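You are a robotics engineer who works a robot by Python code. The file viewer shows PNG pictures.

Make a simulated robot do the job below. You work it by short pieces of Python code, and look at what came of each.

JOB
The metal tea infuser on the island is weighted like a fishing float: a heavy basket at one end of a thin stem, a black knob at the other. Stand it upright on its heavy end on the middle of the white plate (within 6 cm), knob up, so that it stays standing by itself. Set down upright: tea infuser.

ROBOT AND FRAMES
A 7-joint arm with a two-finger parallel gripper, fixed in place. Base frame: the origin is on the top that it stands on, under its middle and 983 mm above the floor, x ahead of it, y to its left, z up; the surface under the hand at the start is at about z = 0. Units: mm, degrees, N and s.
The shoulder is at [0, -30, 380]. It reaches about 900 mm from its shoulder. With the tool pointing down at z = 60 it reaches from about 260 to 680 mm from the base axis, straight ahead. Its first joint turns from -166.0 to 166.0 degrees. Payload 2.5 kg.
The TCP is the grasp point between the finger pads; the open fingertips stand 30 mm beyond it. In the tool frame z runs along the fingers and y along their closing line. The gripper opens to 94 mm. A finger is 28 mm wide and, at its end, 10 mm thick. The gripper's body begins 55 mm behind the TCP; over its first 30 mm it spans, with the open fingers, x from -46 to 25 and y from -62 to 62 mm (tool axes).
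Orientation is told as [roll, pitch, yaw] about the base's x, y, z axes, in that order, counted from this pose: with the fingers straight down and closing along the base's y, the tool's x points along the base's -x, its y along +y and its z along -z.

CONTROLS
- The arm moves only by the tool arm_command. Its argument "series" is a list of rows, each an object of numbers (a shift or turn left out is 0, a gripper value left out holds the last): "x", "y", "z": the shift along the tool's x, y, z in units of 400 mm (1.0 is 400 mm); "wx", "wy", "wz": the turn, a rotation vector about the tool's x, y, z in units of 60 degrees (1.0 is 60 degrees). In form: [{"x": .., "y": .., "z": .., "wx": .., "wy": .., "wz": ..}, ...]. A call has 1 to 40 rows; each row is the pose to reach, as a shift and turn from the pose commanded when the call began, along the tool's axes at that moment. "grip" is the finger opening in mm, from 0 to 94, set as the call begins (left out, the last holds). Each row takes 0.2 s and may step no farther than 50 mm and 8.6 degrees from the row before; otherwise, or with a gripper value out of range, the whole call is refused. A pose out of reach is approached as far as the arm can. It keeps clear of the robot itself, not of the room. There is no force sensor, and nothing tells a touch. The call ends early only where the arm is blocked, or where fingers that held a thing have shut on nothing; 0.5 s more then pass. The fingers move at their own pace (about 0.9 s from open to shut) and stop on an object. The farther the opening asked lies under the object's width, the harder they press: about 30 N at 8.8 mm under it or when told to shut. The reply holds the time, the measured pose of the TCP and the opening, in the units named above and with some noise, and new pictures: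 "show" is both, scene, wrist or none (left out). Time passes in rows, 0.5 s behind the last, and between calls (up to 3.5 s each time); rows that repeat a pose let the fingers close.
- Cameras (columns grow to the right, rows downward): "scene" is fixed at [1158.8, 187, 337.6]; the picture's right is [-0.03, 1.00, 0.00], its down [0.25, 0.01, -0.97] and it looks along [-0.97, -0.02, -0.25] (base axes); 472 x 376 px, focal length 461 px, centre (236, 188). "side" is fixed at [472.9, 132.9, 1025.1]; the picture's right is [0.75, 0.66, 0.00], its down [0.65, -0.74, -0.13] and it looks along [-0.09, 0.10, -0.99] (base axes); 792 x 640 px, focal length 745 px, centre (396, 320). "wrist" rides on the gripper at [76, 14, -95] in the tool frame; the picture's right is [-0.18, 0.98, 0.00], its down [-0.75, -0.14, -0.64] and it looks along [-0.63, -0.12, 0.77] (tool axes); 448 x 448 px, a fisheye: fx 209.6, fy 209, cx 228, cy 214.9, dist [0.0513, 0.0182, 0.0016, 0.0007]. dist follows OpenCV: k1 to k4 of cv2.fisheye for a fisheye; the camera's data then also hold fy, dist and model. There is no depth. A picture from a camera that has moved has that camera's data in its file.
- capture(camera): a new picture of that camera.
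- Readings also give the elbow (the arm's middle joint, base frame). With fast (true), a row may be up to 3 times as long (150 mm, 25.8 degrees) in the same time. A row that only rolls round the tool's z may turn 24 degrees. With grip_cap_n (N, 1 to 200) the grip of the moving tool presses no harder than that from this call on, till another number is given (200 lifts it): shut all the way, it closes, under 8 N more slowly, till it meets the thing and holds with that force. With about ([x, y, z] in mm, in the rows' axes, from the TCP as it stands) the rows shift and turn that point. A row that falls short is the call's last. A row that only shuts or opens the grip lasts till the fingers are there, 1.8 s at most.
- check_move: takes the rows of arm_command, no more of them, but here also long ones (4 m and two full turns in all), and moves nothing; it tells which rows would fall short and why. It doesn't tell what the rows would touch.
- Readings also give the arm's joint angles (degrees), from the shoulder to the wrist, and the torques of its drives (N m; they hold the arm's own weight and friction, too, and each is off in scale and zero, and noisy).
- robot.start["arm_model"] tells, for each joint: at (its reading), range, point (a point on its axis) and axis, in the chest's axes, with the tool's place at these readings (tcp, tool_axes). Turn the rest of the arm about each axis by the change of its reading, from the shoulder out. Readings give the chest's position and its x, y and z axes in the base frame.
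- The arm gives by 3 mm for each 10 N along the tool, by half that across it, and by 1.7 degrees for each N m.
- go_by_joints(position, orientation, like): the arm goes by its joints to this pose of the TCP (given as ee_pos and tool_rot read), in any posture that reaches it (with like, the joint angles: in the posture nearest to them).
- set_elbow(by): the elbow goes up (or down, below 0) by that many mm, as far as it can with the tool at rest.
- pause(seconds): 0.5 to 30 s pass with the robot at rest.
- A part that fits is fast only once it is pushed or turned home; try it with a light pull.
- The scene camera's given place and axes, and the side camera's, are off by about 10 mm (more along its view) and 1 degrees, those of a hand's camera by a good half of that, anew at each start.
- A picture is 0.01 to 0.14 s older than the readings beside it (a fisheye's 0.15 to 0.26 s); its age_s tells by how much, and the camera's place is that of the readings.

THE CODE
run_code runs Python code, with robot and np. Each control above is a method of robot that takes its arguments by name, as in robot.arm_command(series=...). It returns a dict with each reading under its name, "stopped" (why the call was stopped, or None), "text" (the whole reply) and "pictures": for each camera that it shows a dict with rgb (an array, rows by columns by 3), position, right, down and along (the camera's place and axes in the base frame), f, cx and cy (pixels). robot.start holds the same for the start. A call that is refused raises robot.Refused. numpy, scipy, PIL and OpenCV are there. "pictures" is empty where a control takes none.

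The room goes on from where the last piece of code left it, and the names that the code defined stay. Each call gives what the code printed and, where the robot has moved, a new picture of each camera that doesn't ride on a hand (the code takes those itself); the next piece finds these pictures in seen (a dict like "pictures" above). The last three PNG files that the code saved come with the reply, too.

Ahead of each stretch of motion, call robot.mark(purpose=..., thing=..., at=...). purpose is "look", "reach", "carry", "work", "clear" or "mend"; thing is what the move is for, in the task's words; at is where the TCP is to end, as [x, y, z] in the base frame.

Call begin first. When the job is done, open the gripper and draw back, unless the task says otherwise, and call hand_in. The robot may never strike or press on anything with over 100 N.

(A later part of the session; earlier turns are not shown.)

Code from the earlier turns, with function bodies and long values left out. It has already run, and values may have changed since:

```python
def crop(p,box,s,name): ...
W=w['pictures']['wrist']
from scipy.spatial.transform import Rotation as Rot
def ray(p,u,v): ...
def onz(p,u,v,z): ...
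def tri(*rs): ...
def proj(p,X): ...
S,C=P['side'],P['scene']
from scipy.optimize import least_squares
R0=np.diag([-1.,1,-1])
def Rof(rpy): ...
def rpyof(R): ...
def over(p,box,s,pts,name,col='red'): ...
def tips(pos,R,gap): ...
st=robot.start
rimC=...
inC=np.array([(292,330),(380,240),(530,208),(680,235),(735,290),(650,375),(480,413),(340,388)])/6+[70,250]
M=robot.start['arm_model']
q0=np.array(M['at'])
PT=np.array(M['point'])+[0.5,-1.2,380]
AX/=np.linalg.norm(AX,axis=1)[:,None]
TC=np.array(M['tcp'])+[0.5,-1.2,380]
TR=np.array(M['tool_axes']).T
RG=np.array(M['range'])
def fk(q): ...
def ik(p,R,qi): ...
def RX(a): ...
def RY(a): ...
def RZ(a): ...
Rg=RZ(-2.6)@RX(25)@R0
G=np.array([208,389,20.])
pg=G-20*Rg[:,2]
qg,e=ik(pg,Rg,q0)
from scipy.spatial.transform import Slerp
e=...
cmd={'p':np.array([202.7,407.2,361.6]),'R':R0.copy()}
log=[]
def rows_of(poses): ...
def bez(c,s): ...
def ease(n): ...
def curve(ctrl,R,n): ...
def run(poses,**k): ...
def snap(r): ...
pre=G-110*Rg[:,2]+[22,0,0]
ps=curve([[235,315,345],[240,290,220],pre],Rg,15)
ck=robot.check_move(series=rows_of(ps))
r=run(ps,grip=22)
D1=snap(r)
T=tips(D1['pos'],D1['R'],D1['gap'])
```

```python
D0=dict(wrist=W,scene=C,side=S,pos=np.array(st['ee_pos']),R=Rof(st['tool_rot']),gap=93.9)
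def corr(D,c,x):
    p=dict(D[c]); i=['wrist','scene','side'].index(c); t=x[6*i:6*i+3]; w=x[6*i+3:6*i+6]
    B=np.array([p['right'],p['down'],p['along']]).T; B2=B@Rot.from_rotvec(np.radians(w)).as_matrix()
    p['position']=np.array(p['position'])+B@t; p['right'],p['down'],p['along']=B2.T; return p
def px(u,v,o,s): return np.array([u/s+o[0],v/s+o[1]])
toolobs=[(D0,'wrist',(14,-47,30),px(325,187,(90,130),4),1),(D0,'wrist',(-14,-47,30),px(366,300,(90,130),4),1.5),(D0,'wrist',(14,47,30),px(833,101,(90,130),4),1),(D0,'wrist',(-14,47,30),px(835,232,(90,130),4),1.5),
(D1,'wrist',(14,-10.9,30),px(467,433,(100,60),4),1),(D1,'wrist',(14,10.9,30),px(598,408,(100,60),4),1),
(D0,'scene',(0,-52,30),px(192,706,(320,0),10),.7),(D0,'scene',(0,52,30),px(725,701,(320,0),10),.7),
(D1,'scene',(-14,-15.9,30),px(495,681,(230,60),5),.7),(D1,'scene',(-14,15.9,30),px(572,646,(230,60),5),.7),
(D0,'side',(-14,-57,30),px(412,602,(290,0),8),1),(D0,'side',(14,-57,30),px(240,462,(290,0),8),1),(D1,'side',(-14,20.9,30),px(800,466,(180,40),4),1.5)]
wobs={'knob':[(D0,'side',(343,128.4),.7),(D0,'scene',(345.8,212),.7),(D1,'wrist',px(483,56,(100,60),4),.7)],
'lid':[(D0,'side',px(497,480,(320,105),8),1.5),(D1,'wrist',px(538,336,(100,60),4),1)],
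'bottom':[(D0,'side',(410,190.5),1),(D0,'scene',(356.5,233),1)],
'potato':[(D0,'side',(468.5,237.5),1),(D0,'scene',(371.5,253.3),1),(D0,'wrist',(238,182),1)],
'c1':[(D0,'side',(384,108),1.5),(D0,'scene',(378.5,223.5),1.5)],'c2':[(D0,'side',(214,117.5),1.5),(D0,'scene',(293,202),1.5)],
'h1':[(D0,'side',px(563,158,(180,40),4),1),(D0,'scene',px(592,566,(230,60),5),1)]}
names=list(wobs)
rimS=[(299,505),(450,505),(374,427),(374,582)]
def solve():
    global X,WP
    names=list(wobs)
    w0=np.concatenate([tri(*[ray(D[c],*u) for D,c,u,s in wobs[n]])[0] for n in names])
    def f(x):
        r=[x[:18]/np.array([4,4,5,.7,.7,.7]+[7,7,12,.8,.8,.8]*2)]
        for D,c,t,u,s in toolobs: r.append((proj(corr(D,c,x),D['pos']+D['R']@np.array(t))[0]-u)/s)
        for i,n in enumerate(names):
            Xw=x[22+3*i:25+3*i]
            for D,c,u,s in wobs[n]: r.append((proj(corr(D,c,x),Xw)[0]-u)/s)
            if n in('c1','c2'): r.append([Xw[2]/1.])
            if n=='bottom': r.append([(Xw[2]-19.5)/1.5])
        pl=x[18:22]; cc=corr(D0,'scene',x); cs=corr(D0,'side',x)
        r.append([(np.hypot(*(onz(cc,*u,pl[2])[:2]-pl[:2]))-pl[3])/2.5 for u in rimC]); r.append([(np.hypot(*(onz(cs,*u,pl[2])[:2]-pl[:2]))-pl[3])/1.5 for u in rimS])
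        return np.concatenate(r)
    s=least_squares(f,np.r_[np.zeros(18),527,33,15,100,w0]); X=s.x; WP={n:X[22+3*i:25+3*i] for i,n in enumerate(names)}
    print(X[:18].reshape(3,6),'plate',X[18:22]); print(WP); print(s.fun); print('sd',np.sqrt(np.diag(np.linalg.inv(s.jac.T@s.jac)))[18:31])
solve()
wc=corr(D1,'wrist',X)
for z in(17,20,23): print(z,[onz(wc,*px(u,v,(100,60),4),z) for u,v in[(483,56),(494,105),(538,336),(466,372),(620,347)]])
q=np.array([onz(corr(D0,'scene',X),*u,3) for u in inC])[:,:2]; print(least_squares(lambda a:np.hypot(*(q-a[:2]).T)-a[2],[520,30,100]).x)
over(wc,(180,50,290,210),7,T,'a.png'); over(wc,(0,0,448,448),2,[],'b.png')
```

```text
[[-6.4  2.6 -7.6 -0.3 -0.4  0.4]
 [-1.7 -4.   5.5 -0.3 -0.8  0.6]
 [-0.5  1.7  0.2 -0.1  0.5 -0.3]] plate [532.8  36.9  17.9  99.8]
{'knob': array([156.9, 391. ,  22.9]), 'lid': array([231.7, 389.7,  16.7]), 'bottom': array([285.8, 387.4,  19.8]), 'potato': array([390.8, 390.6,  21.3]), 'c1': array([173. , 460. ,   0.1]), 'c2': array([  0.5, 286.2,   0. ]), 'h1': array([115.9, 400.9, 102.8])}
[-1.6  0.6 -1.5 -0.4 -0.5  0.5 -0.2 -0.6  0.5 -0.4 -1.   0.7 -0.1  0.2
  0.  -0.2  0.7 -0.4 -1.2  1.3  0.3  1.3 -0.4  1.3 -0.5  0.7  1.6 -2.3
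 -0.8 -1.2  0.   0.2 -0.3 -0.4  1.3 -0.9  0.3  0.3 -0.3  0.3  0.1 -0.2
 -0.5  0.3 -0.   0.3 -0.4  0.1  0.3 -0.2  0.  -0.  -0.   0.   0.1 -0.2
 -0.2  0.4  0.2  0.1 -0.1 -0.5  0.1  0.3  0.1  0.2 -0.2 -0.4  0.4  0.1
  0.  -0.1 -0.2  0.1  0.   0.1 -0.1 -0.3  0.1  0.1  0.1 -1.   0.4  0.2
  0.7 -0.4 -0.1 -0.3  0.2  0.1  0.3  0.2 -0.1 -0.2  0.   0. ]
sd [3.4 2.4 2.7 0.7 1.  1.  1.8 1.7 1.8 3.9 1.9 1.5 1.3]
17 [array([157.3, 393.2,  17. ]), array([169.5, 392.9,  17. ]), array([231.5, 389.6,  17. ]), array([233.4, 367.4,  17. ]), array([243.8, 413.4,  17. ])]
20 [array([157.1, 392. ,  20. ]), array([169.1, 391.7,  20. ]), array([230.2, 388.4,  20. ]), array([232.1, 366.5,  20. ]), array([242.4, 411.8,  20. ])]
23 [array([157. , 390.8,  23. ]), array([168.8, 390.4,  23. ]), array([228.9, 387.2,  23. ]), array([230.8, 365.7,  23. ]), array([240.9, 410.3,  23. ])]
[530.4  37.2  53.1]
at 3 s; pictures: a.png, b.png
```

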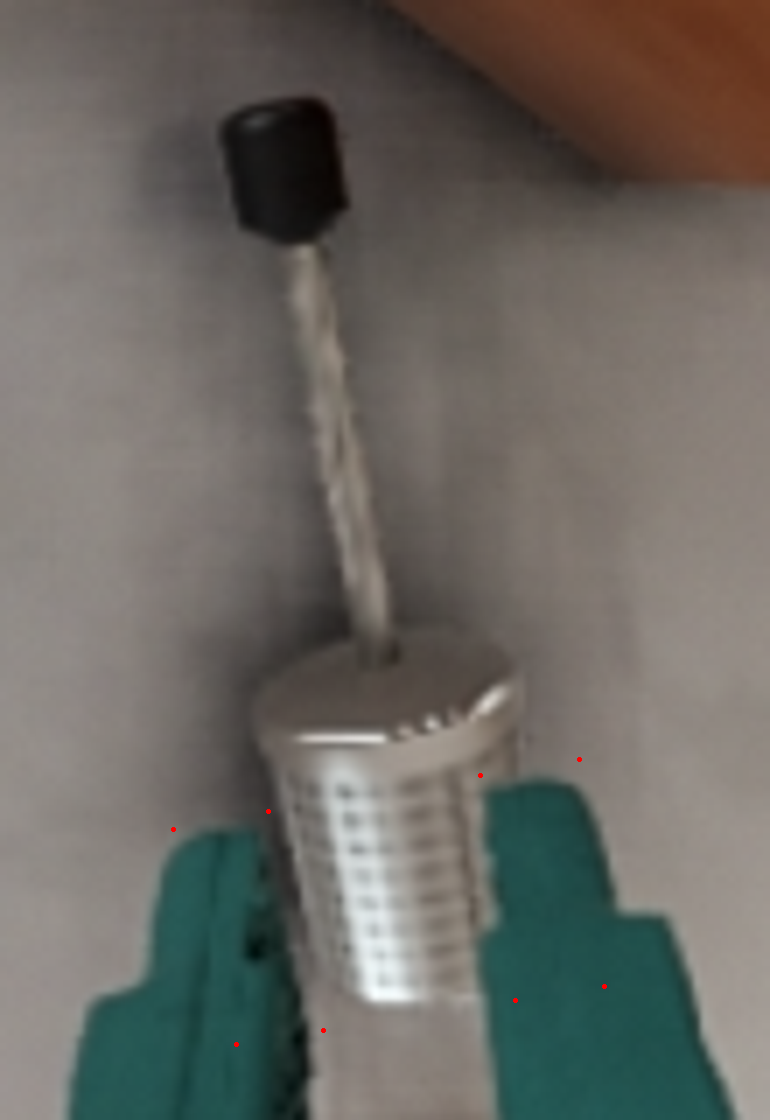

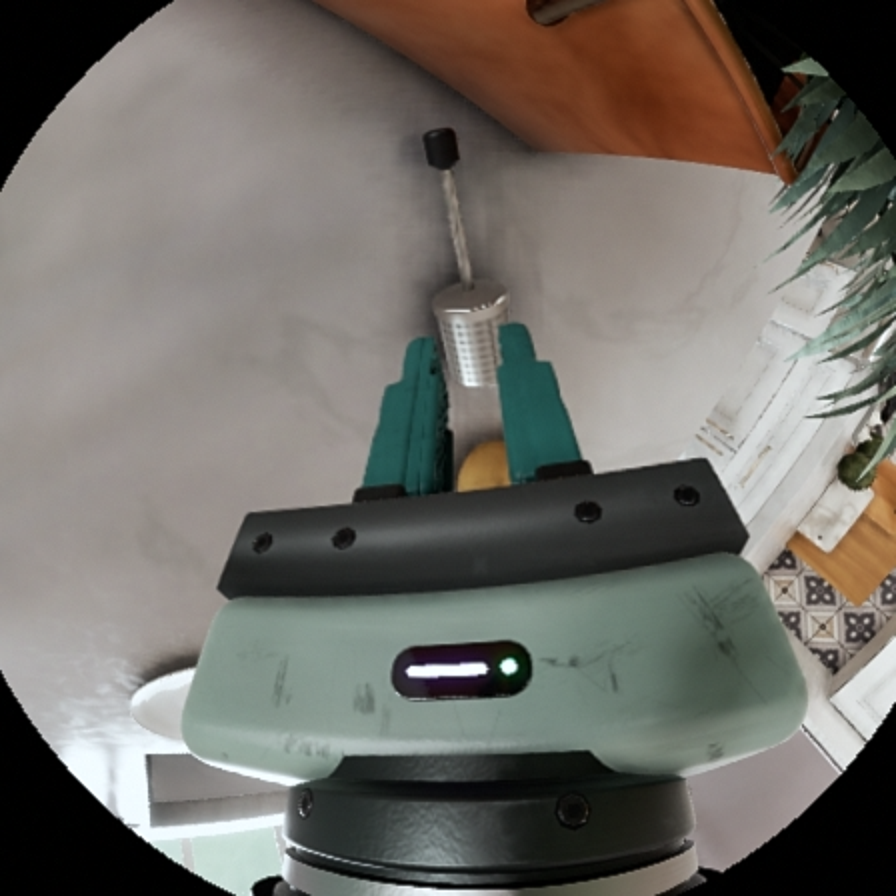

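```python
G=np.array([210,389.2,21.]); Rg=RZ(-2.3)@RX(25)@R0; pg=G-20*Rg[:,2]
cs=corr(D1,'side',X); cc=corr(D1,'scene',X)
for uv in[(342.5,90),(359,89),(329,65),(402,92)]:
    for z in(140,160,180,200,220):
        L=onz(cs,*uv,z); print(uv,L,'tool',Rg.T@(L-pg),'wrist',proj(wc,L)[0]*2,'scene',(proj(cc,L)[0]-[230,60])*5)
for z in(205,225):
    h=onz(cs,275.5,82.5,z); ht=D1['R'].T@(h-D1['pos']); hg=pg+Rg@ht; print(ht,hg,(286.5-(hg[1]-hg[0]))/1.414)
```

```text
(342.5, 90) [159.7 397.6 140. ] tool [ 50.6  56.1 -85.1] wrist [655.6 148.5] scene [607.1 505.4]
(342.5, 90) [166.8 391.6 160. ] tool [  43.2   59.4 -105.7] wrist [708.9 191.5] scene [598.7 463.1]
(342.5, 90) [173.9 385.6 180. ] tool [  35.9   62.6 -126.2] wrist [775.9 254.1] scene [590.1 419.7]
(342.5, 90) [181.  379.6 200. ] tool [  28.6   65.9 -146.8] wrist [855.8 344.1] scene [581.3 375.3]
(342.5, 90) [188.1 373.6 220. ] tool [  21.2   69.1 -167.3] wrist [941.2 466.2] scene [572.3 329.7]
(359, 89) [174.2 412.3 140. ] tool [ 36.7  70.  -78.7] wrist [692.8 195.7] scene [648.6 511.9]
(359, 89) [181. 406. 160.] tool [ 29.7  72.9 -99.4] wrist [740.7 240.6] scene [639.6 468.8]
(359, 89) [187.7 399.6 180. ] tool [  22.7   75.8 -120.1] wrist [797.3 300.9] scene [630.5 424.7]
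(359, 89) [194.5 393.3 200. ] tool [  15.7   78.8 -140.8] wrist [860.9 380.6] scene [621.  379.6]
(359, 89) [201.3 386.9 220. ] tool [   8.6   81.7 -161.5] wrist [926.7 480.7] scene [611.4 333.4]
(329, 65) [125.  410.8 140. ] tool [ 85.8  66.8 -80.2] wrist [679.8   3. ] scene [620.8 490.1]
(329, 65) [132.9 404.5 160. ] tool [  77.7   69.8 -100.8] wrist [741.7  24. ] scene [612.5 449.2]
(329, 65) [140.8 398.2 180. ] tool [  69.5   72.8 -121.5] wrist [824.3  59.7] scene [604.  407.3]
(329, 65) [148.6 391.9 200. ] tool [  61.4   75.8 -142.1] wrist [933.1 121.5] scene [595.4 364.4]
(329, 65) [156.5 385.6 220. ] tool [  53.3   78.9 -162.8] wrist [1067.6  225.9] scene [586.5 320.4]
(402, 92) [216.8 445.2 140. ] tool [ -4.6 101.3 -64.1] wrist [742.4 299.6] scene [752.7 532.2]
(402, 92) [222.6 438.1 160. ] tool [-10.7 103.5 -85.1] wrist [776.6 342. ] scene [742.1 487. ]
(402, 92) [228.4 431.  180. ] tool [ -16.7  105.7 -106.1] wrist [813.8 392.6] scene [731.2 440.7]
(402, 92) [234.2 423.9 200. ] tool [ -22.8  108.  -127.2] wrist [852.7 452. ] scene [720.2 393.5]
(402, 92) [240.  416.8 220. ] tool [ -28.9  110.2 -148.2] wrist [891.9 520. ] scene [708.8 345.1]
[107.2  23.5 -84.2] [102.  370.8 125.4] 12.536079948809604
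[  98.3   27.7 -104.3] [110.6 365.8 145.4] 22.186724454066685
at 3 s; pictures: none, as the robot has not moved
```

```python
robot.mark(purpose='reach',thing='tea infuser',at=[float(v) for v in pg])
ps=curve([G-88*Rg[:,2]+[2,-7,0],G-55*Rg[:,2]+[0,-4,0],pg+[0,0,0.5]],Rg,8)
r=run(ps); D2=snap(r)
T=tips(D2['pos'],D2['R'],D2['gap'])+[WP['knob'],WP['lid'],G]
over(corr(D2,'wrist',X),(130,0,330,260),4,T,'a.png'); over(corr(D2,'scene',X),(290,130,410,260),8,T,'b.png')
```

```text
time_s: 5.4
ee_pos: [208.6, 382.2, 40.4]
tool_rot: [24.8, 0.0, -2.3]
finger_gap: 21.8
joint angles: [-35.4, 61.7, 25.7, 119.1, 18.8, -18.1, 28.0]
joint torques: [-0.57, -16.6, 1.79, 0.12, -0.14, -0.28, 0.01]
elbow: [266.5, 179.4, 523.8]
joints allow a turn about the tool's z of: [230.0, -330.0]
chest position: [0.5, -1.2, 380.0]
chest axes: [[1.0, 0.0, 0.0], [0.0, 1.0, 0.0], [0.0, 0.0, 1.0]]
cmd [209.7 380.8  39.6] [25.   0.  -2.3] stopped None
at 5 s; pictures: scene, side, a.png, b.png
```

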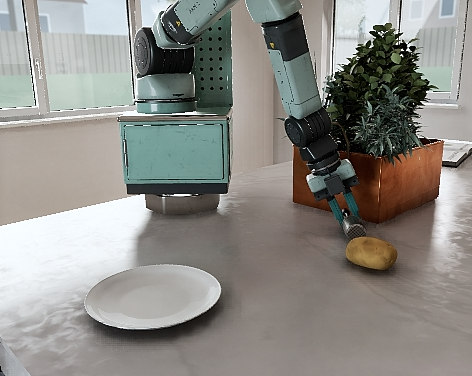

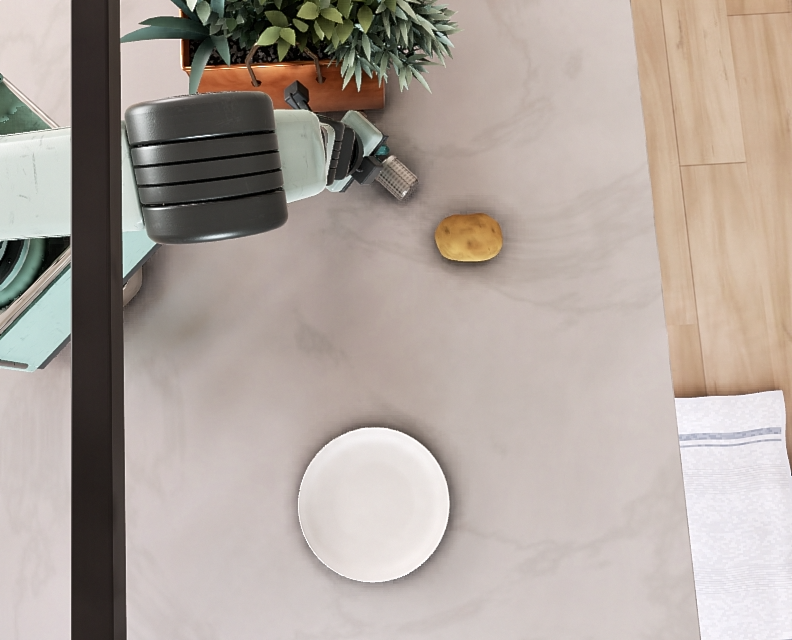

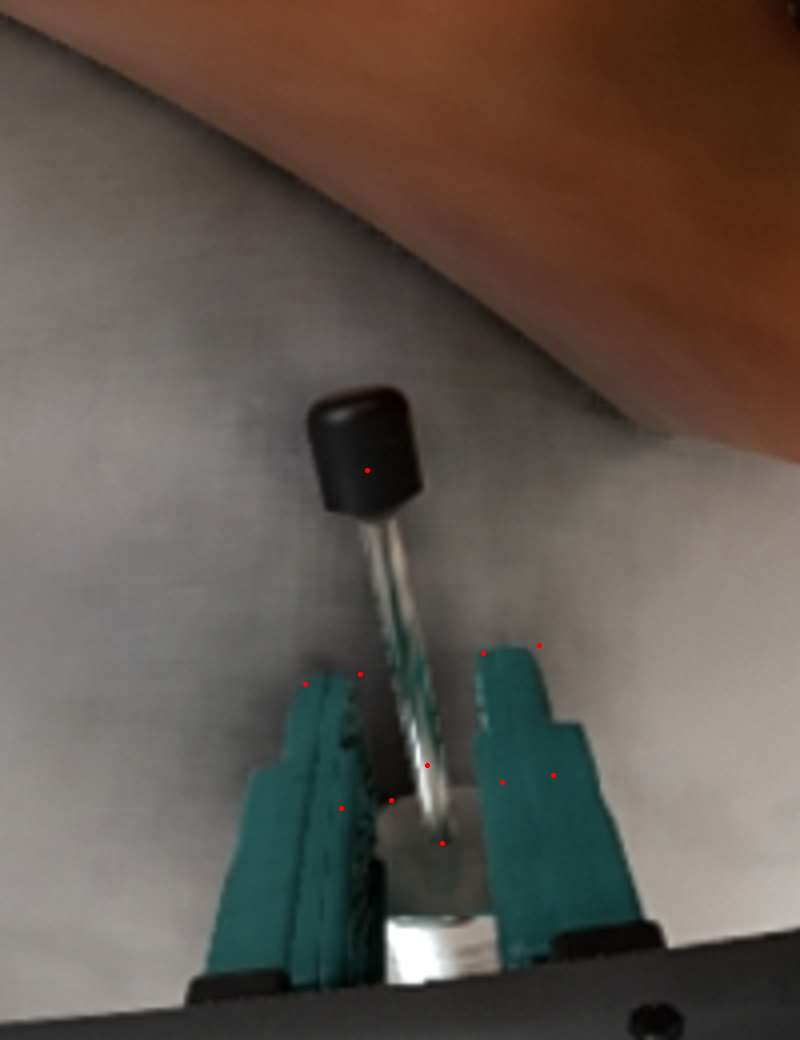

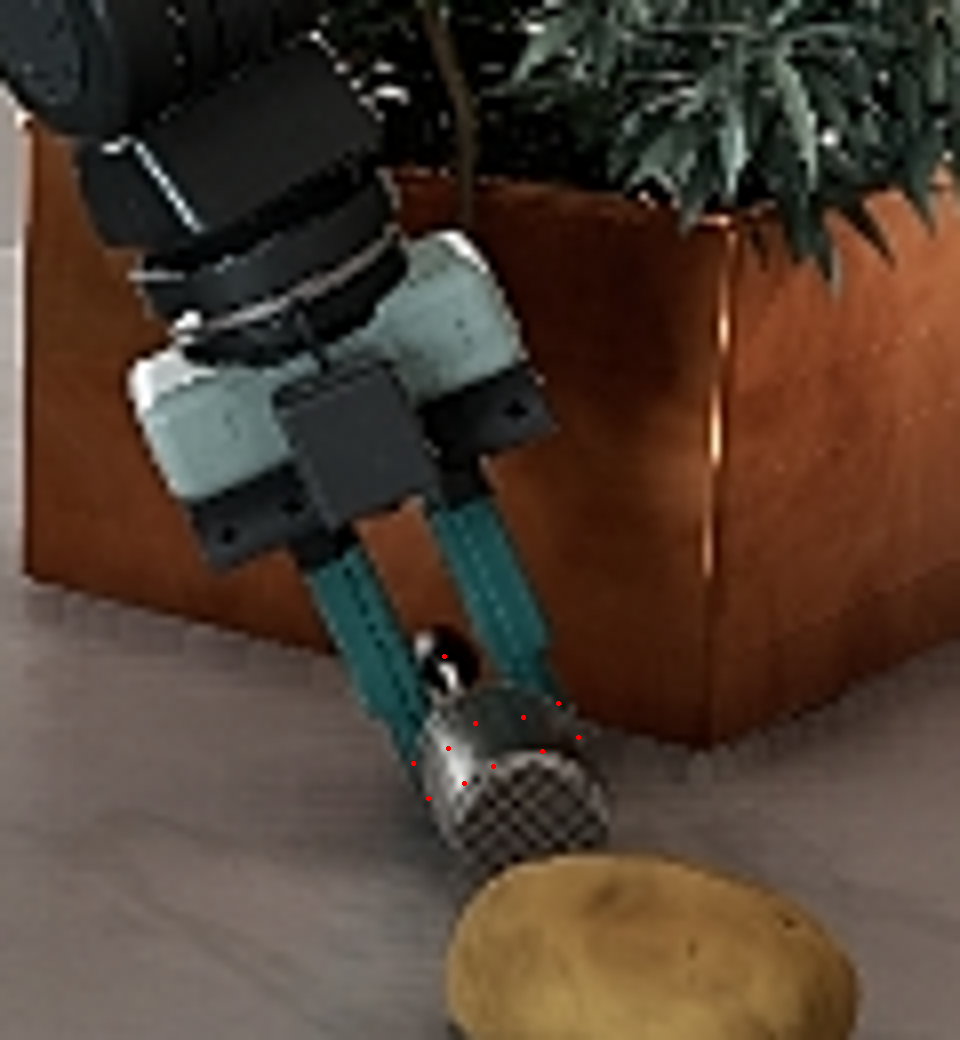

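```python
r=run([(cmd['p'],cmd['R'])],grip=0); D3=snap(r)
over(corr(D3,'wrist',X),(130,0,330,260),4,[],'a.png')
wobs['knob'].append((D2,'wrist',px(365,452,(130,0),4),1)); wobs['lid'].append((D2,'wrist',px(440,838,(130,0),4),2))
solve()
print({n:D3['R'].T@(WP[n]-D3['pos']) for n in('knob','lid','bottom')})
```

```text
time_s: 5.9
ee_pos: [208.4, 382.4, 40.2]
tool_rot: [25.1, 0.0, -2.3]
finger_gap: 4.5
joint angles: [-35.0, 61.9, 26.0, 119.3, 18.3, -18.5, 28.0]
joint torques: [-0.63, -17.29, 1.83, -0.47, 0.05, -0.24, -0.08]
elbow: [266.8, 175.0, 522.8]
joints allow a turn about the tool's z of: [230.0, -330.0]
chest position: [0.5, -1.2, 380.0]
chest axes: [[1.0, 0.0, 0.0], [0.0, 1.0, 0.0], [0.0, 0.0, 1.0]]
cmd [209.7 380.8  39.6] [25.   0.  -2.3] stopped None
[[-6.3  4.2 -7.9  0.3 -0.4  0.3]
 [-2.1 -3.9  5.3 -0.3 -0.8  0.5]
 [ 0.3  3.2  0.8 -0.   0.4 -0.2]] plate [531.6  36.6  17.   99.9]
{'knob': array([155.3, 391.8,  21.1]), 'lid': array([230.8, 389.9,  16.2]), 'bottom': array([285. , 387.6,  19.6]), 'potato': array([389.3, 391. ,  19.9]), 'c1': array([172.1, 460.3,   0. ]), 'c2': array([ -0.7, 286.6,  -0. ]), 'h1': array([114.9, 401.3, 102.4])}
[-1.6  1.1 -1.6  0.4 -0.6  0.4 -0.3 -0.6  0.4 -0.4 -1.   0.7  0.   0.5
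  0.1 -0.   0.5 -0.3 -0.9  1.2  0.3  1.3 -0.6  1.3 -0.6  0.8  1.7 -2.3
 -0.8 -1.3  0.   0.  -0.3 -0.5  1.3 -1.   0.2  0.1 -0.2  0.3  0.2 -0.1
 -0.2  0.5 -0.1  0.1 -0.2  0.7  0.1 -1.3  0.1  1.   0.   0.  -0.1 -0.1
  0.2  0.1  0.2 -0.2 -0.3  0.2  0.1 -0.1 -0.5 -0.6  0.4  0.5  0.7  0.2
 -0.2 -0.5  0.2  0.   0.1 -0.1 -0.1 -0.  -0.   0.1 -0.1 -0.3  0.1  0.2
  0.1 -1.   0.4  0.2  0.7 -0.4 -0.1 -0.3  0.2  0.2  0.4  0.3 -0.2 -0.2
  0.  -0.1]
sd [3.3 2.4 2.6 0.7 0.7 0.8 1.7 1.6 1.3 2.9 1.8 1.5 1.3]
{'knob': array([53.4, -1.5, 20.4]), 'lid': array([-22.1,  -2.6,  25.3]), 'bottom': array([-76.4,  -1.2,  22.1])}
at 6 s; pictures: scene, side, a.png
```

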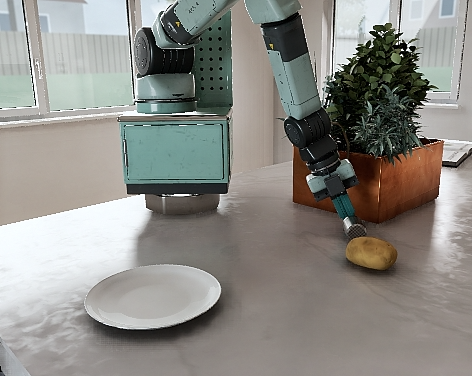

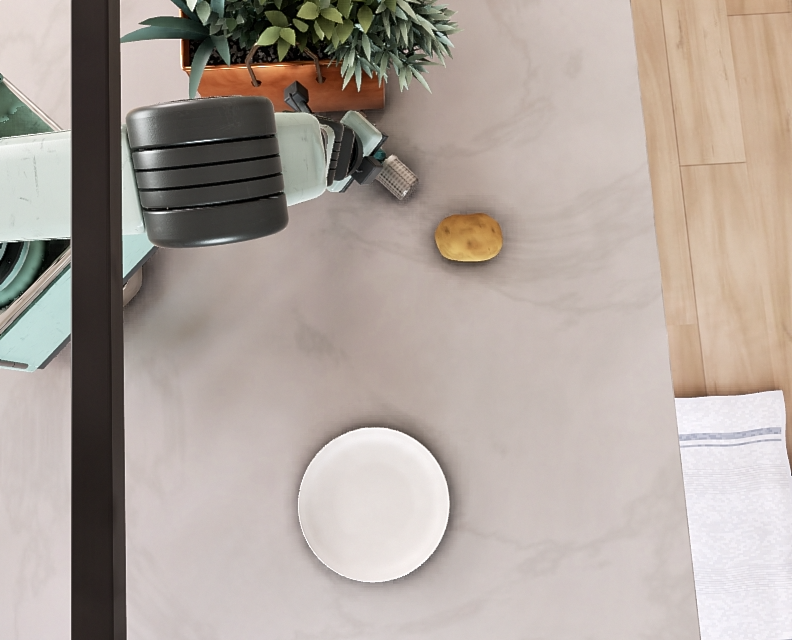

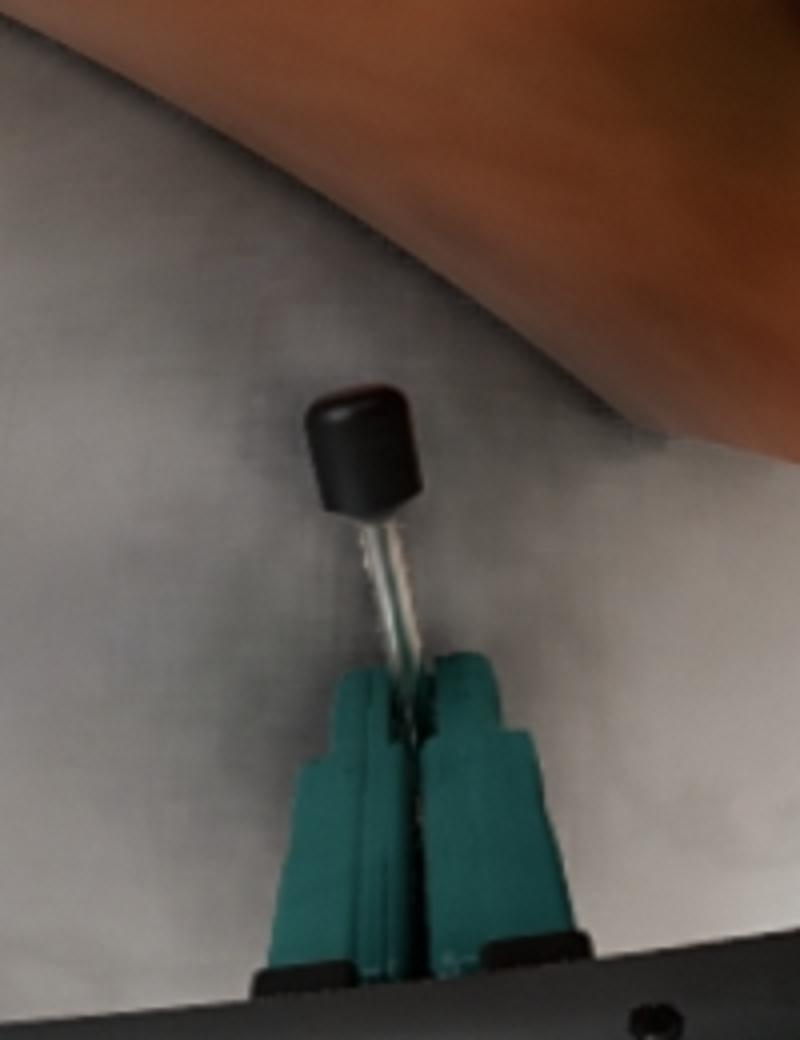

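```python
PL=np.array([531.,36.5,4.])
robot.mark(purpose='carry',thing='tea infuser',at=[522,56,81])
ps=curve([cmd['p']+[2,-22,35],np.array([238,322,115.])],Rg,7)
r=run(ps); D4=snap(r)
model=lambda D:[D['pos']+D['R']@np.array(t) for t in[(53.4,0,20.4),(-22,0,21.4),(-76.4,0,22.1)]]
over(corr(D4,'wrist',X),(130,0,330,260),4,[],'a.png'); over(corr(D4,'scene',X),(260,100,380,230),8,model(D4),'b.png'); over(corr(D4,'side',X),(280,100,440,260),6,model(D4),'c.png')
```

```text
time_s: 7.6
ee_pos: [237.1, 322.5, 113.9]
tool_rot: [25.0, 0.1, -2.4]
finger_gap: 4.5
joint angles: [-23.3, 48.6, 29.2, 129.7, 15.0, -12.6, 27.4]
joint torques: [-0.79, -14.43, 1.61, -0.19, -0.05, -0.23, -0.05]
elbow: [265.2, 103.0, 596.9]
joints allow a turn about the tool's z of: [230.0, -330.0]
chest position: [0.5, -1.2, 380.0]
chest axes: [[1.0, 0.0, 0.0], [0.0, 1.0, 0.0], [0.0, 0.0, 1.0]]
cmd [238. 322. 115.] [25.   0.  -2.3] stopped None
at 8 s; pictures: scene, side, a.png, b.png, c.png
```

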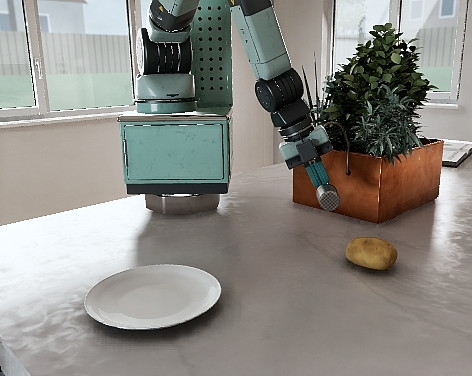

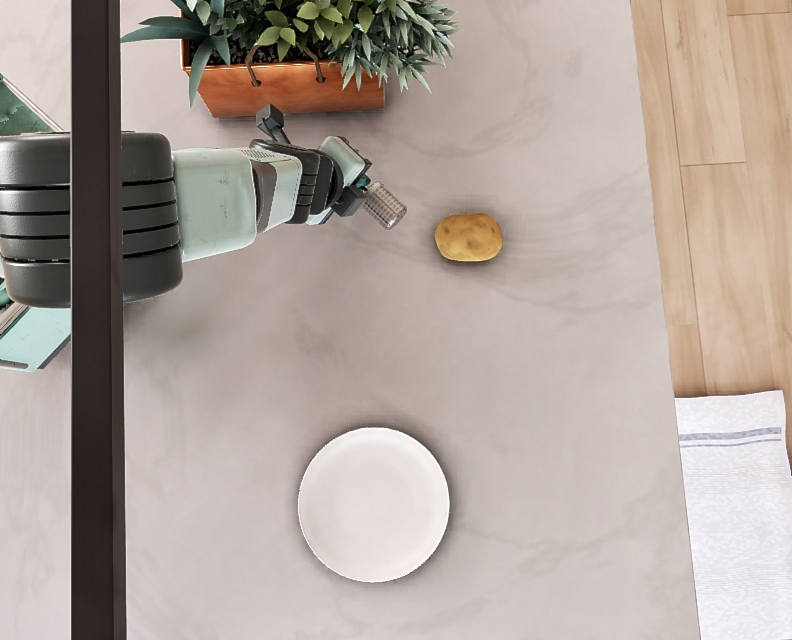

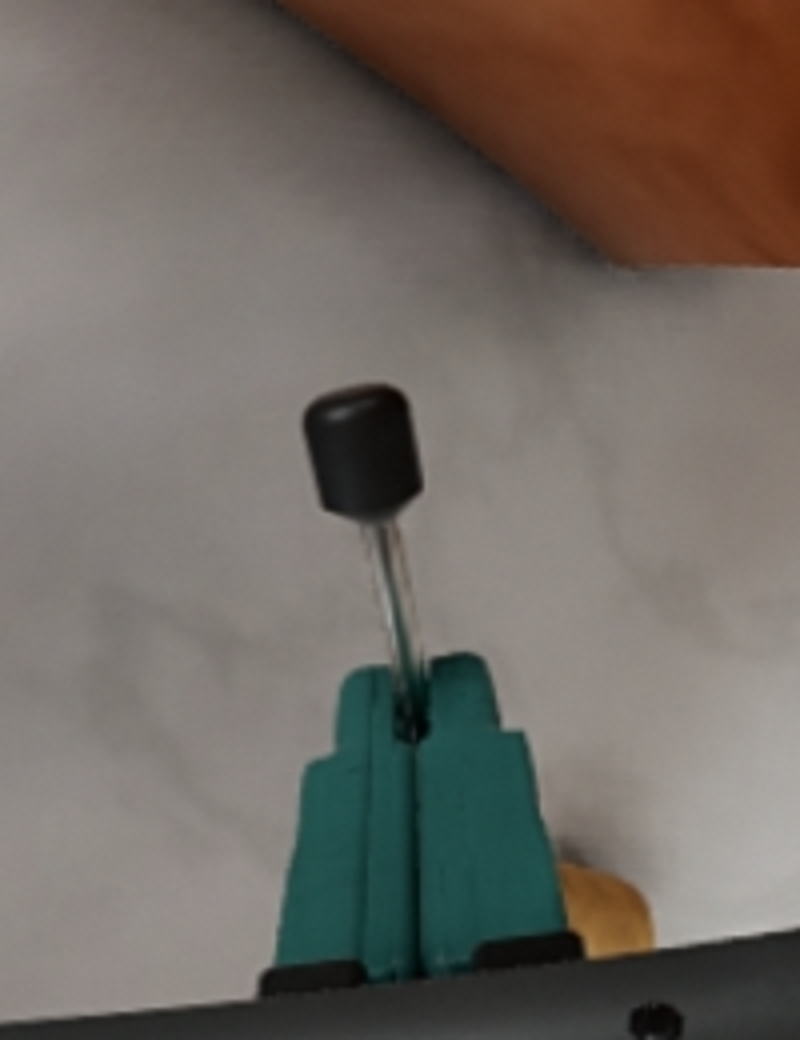

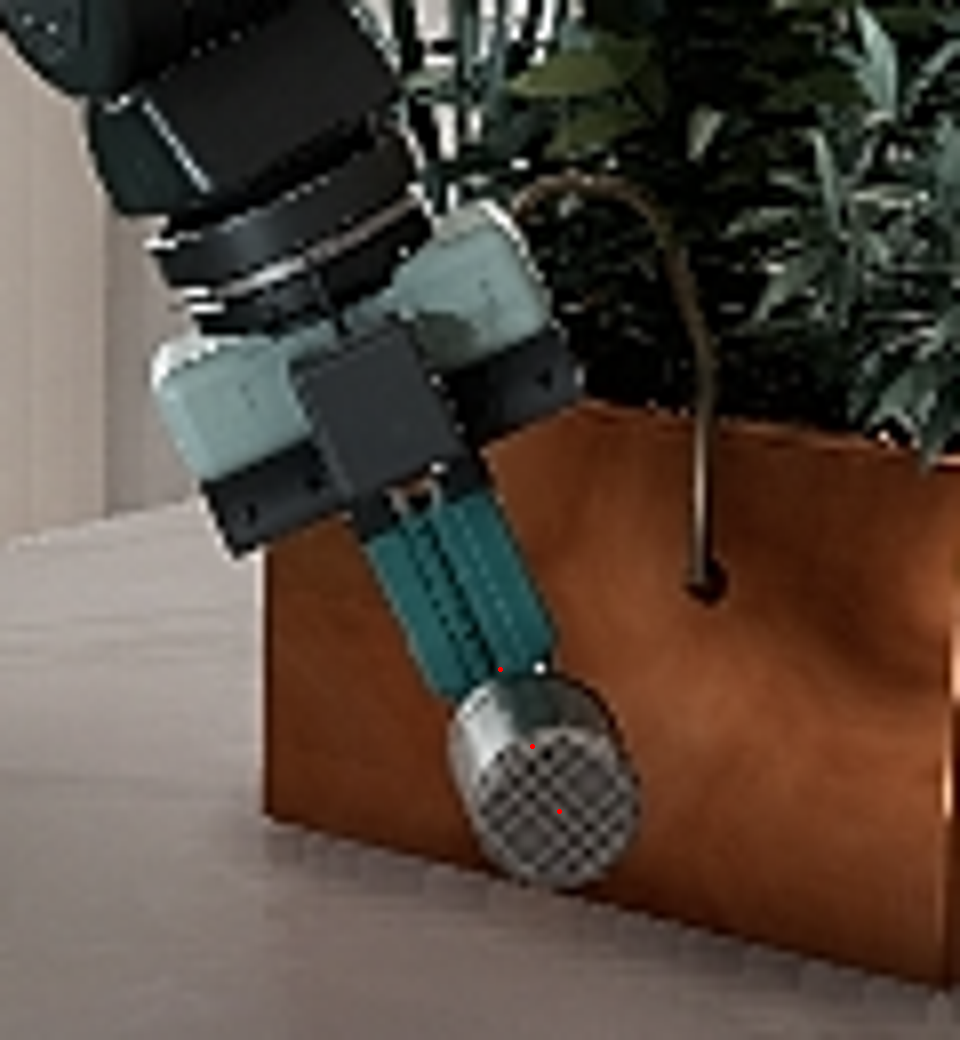

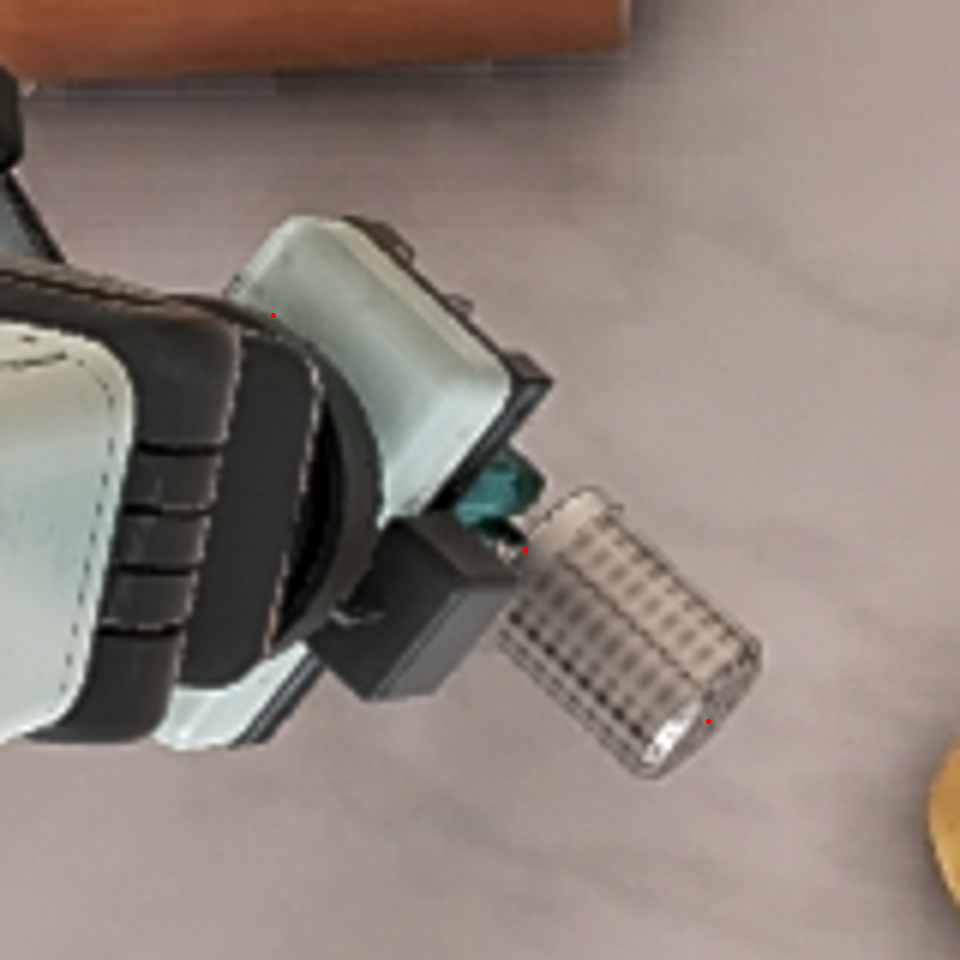

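```python
bt=np.array([-76.4,0,22.])
def plan(hd,n=28):
    Re=RZ(hd+180)@RY(89.3)@R0
    pe=PL+[0,0,28]-Re@bt
    return curve([[330,220,175],pe+[-40,35,60],pe],Re,n)
for hd in(-80,-70,-60):
    ps=plan(hd); print(hd,robot.check_move(series=rows_of(ps))['text'], ps[-1][0], ps[-1][1]@np.array([129.8,0,-1.7]))
    q=D4['q']
    for i,(p,R) in enumerate(ps):
        qn,e=ik(p,R,q)
        if i%3==0: print(i,qn,round(np.abs(qn-q).max(),1),'tcp',p,'wr',fk(qn)[2][5],'el',fk(qn)[2][3],'cam',p+R@[95,15,-110])
        q=qn
```

```text
-80 every row is in reach [527.3  57.2 108.7] [ -0.    0.1 129.8]
0 [-23.6  48.2  28.7 129.3  15.1 -11.4  27.2] 1.2 tcp [239.  320.9 115.7] wr [236.7 235.4 302. ] el [263.2 103.1 599.3] cam [143.3 291.8 222.2]
3 [-24.5  45.2  24.3 125.8  13.3   1.4  24.9] 5.7 tcp [253.9 304.8 124.4] wr [266.9 235.8 317. ] el [252.  100.4 613.6] cam [165.6 277.1 237.5]
6 [-26.4  43.4  16.8 117.1   6.5  23.7  22.3] 8.0 tcp [285.2 272.8 138.3] wr [324.4 240.4 336.9] el [243.9 101.8 621.3] cam [211.8 250.9 262.8]
9 [-27.5  46.8  11.  103.6  -3.4  48.8  17.1] 8.3 tcp [330.6 229.2 150.9] wr [394.5 252.2 344.3] el [255.9 110.  603.5] cam [276.3 221.5 286.3]
12 [-29.   54.9   6.3  87.8 -14.5  71.6   7.6] 7.0 tcp [384.1 180.5 156.8] wr [458.6 268.  326.6] el [278.8 127.8 560.2] cam [347.8 196.2 297.5]
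15 [-31.   64.9   1.5  73.7 -27.1  87.6  -5.4] 4.6 tcp [436.7 134.5 153.8] wr [501.  280.2 282.9] el [297.3 148.5 501.4] cam [412.2 178.5 290.9]
18 [-33.1  74.2  -3.5  64.7 -40.2  94.9 -18.5] 4.2 tcp [479.9  97.6 142.8] wr [516.3 282.1 224.3] el [305.  164.7 443.8] cam [458.4 168.3 268.8]
21 [-35.   81.2  -8.   61.4 -51.1  95.6 -27.6] 3.3 tcp [508.6  73.3 127.7] wr [510.9 274.4 167.4] el [304.2 175.1 399.7] cam [483.4 163.6 239.7]
24 [-36.5  85.4 -11.1  61.4 -58.3  94.2 -32. ] 1.9 tcp [523.2  60.9 114.3] wr [498.2 264.  126.4] el [300.3 181.5 372.6] cam [492.2 162.1 215. ]
27 [-37.1  87.  -12.2  61.8 -60.9  93.4 -33.2] 0.3 tcp [527.3  57.2 108.7] wr [491.8 259.1 111.2] el [298.1 183.9 363. ] cam [493.7 161.8 205. ]
-70 every row is in reach [523.8  56.3 108.7] [ -0.    0.1 129.8]
0 [-23.6  48.2  28.7 129.3  15.1 -11.4  27.2] 1.2 tcp [239.  320.9 115.7] wr [236.7 235.5 302.1] el [263.1 103.3 599.4] cam [143.3 291.9 222.2]
3 [-25.3  45.   23.6 125.8  13.3   1.5  24.9] 5.7 tcp [253.8 304.8 124.4] wr [266.  237.1 317.5] el [249.5 103.1 614.7] cam [165.  277.2 237. ]
6 [-28.3  43.   15.2 117.2   5.9  23.7  22.3] 7.9 tcp [285.  272.7 138.3] wr [321.1 244.1 338.1] el [238.3 108.3 623.2] cam [209.7 251.  261.7]
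9 [-30.2  46.2   9.1 104.2  -4.8  48.   16.9] 8.0 tcp [329.9 229.  150.9] wr [386.3 258.8 345.7] el [247.9 119.4 606.4] cam [271.5 221.6 284.6]
12 [-32.   53.8   4.2  90.  -16.7  69.1   7.1] 6.4 tcp [382.6 180.1 156.8] wr [443.  276.5 327.3] el [267.8 139.2 566.2] cam [339.3 195.9 295.5]
15 [-34.3  62.9  -0.8  78.7 -30.2  82.5  -5.5] 4.6 tcp [434.4 133.8 153.8] wr [476.9 287.6 282.5] el [283.7 161.4 513.5] cam [399.4 177.  288.9]
18 [-36.6  71.2  -6.   73.  -43.8  87.2 -16.8] 4.4 tcp [476.9  96.8 142.8] wr [484.9 285.2 223.2] el [290.2 179.4 463. ] cam [441.7 164.9 267.2]
21 [-38.8  77.6 -10.6  72.2 -55.3  86.5 -23.5] 3.5 tcp [505.2  72.4 127.7] wr [474.9 271.5 166.3] el [289.3 192.3 422.9] cam [463.9 157.9 238.8]
24 [-40.5  81.9 -13.8  73.3 -63.   84.7 -26.1] 2.1 tcp [519.6  59.9 114.3] wr [460.5 255.9 126. ] el [285.4 200.6 396. ] cam [471.4 154.4 214.7]
27 [-41.2  83.5 -15.1  73.9 -65.9  83.9 -26.6] 0.3 tcp [523.8  56.3 108.7] wr [453.7 248.9 111.2] el [283.2 203.7 385.9] cam [472.5 153.4 205. ]
-60 every row is in reach [520.5  54.7 108.7] [ -0.1   0.1 129.8]
0 [-23.7  48.2  28.6 129.3  15.1 -11.4  27.2] 1.2 tcp [239.  320.9 115.7] wr [236.6 235.6 302.1] el [262.9 103.5 599.5] cam [143.2 291.9 222.1]
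3 [-26.1  44.7  22.9 125.8  13.4   1.5  24.8] 5.7 tcp [253.8 304.8 124.4] wr [265.  238.3 318. ] el [246.9 105.9 615.8] cam [164.3 277.2 236.5]
6 [-30.3  42.5  13.6 117.3   5.4  23.4  22.4] 7.8 tcp [284.8 272.6 138.3] wr [317.3 247.6 339.2] el [232.5 114.7 625.1] cam [207.4 251.  260.4]
9 [-32.9  45.6   7.  105.   -6.2  46.8  16.9] 7.6 tcp [329.2 228.6 150.9] wr [377.2 264.7 346.9] el [239.1 128.5 609.6] cam [266.5 221.2 282.6]
12 [-35.2  52.6   1.8  92.5 -19.1  66.1   6.9] 5.6 tcp [381.2 179.5 156.8] wr [426.2 283.2 327.8] el [255.7 150.4 572.5] cam [330.5 194.3 293.1]
15 [-37.8  60.9  -3.5  83.9 -33.4  76.9  -5. ] 4.9 tcp [432.2 132.8 153.8] wr [451.8 291.8 281.8] el [268.6 174.2 525.1] cam [386.6 173.4 286.5]
18 [-40.5  68.6  -9.   81.  -47.8  79.3 -14.2] 4.7 tcp [474.   95.5 142.8] wr [453.1 283.5 221.6] el [273.3 194.4 479.1] cam [425.5 158.6 265.3]
21 [-43.1  75.  -14.   81.9 -60.2  77.6 -18.4] 3.8 tcp [502.   70.9 127.7] wr [439.9 262.7 165. ] el [271.6 209.9 439.7] cam [445.6 148.8 237.7]
24 [-45.   79.7 -17.6  83.6 -68.8  75.7 -19.2] 2.3 tcp [516.3  58.4 114.3] wr [424.6 241.4 125.5] el [267.2 220.  410.7] cam [452.2 143.3 214.4]
27 [-45.8  81.5 -19.   84.4 -72.   75.  -19.1] 0.4 tcp [520.5  54.7 108.7] wr [418.  232.3 111.1] el [264.8 223.6 399.3] cam [453.1 141.5 205. ]
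at 8 s; pictures: scene, side
```

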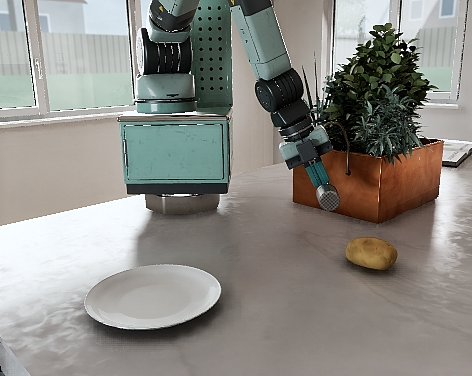

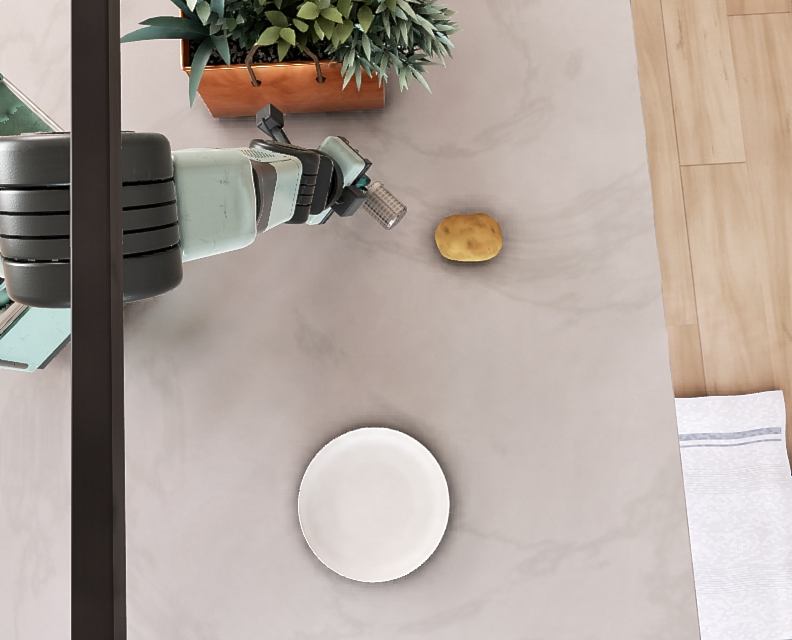

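```python
ps=plan(-80)
robot.mark(purpose='carry',thing='tea infuser',at=[527,57,81])
r=run(ps); D5=snap(r)
over(corr(D5,'wrist',X),(130,0,330,260),4,[],'a.png'); over(corr(D5,'scene',X),(75,160,245,340),6,model(D5)+[PL],'b.png'); over(corr(D5,'side',X),(285,400,465,590),5,model(D5)+[PL],'c.png')
print(model(D5))
```

```text
time_s: 13.8
ee_pos: [527.2, 58.6, 108.7]
tool_rot: [1.0, 89.2, 101.2]
finger_gap: 4.5
joint angles: [-37.4, 86.8, -12.7, 62.2, -60.7, 92.9, -33.1]
joint torques: [-0.47, -20.73, -4.74, -2.21, -0.61, 1.19, 0.02]
elbow: [296.4, 184.5, 363.2]
joints allow a turn about the tool's z of: [240.0, -140.0]
chest position: [0.5, -1.2, 380.0]
chest axes: [[1.0, 0.0, 0.0], [0.0, 1.0, 0.0], [0.0, 0.0, 1.0]]
cmd [527.3  57.2 108.7] [ -0.   89.3 100. ] stopped None
[array([531. ,  37.8, 161.8]), array([530.9,  37.8,  86.4]), array([530.9,  37.9,  32. ])]
at 14 s; pictures: scene, side, a.png, b.png, c.png
```

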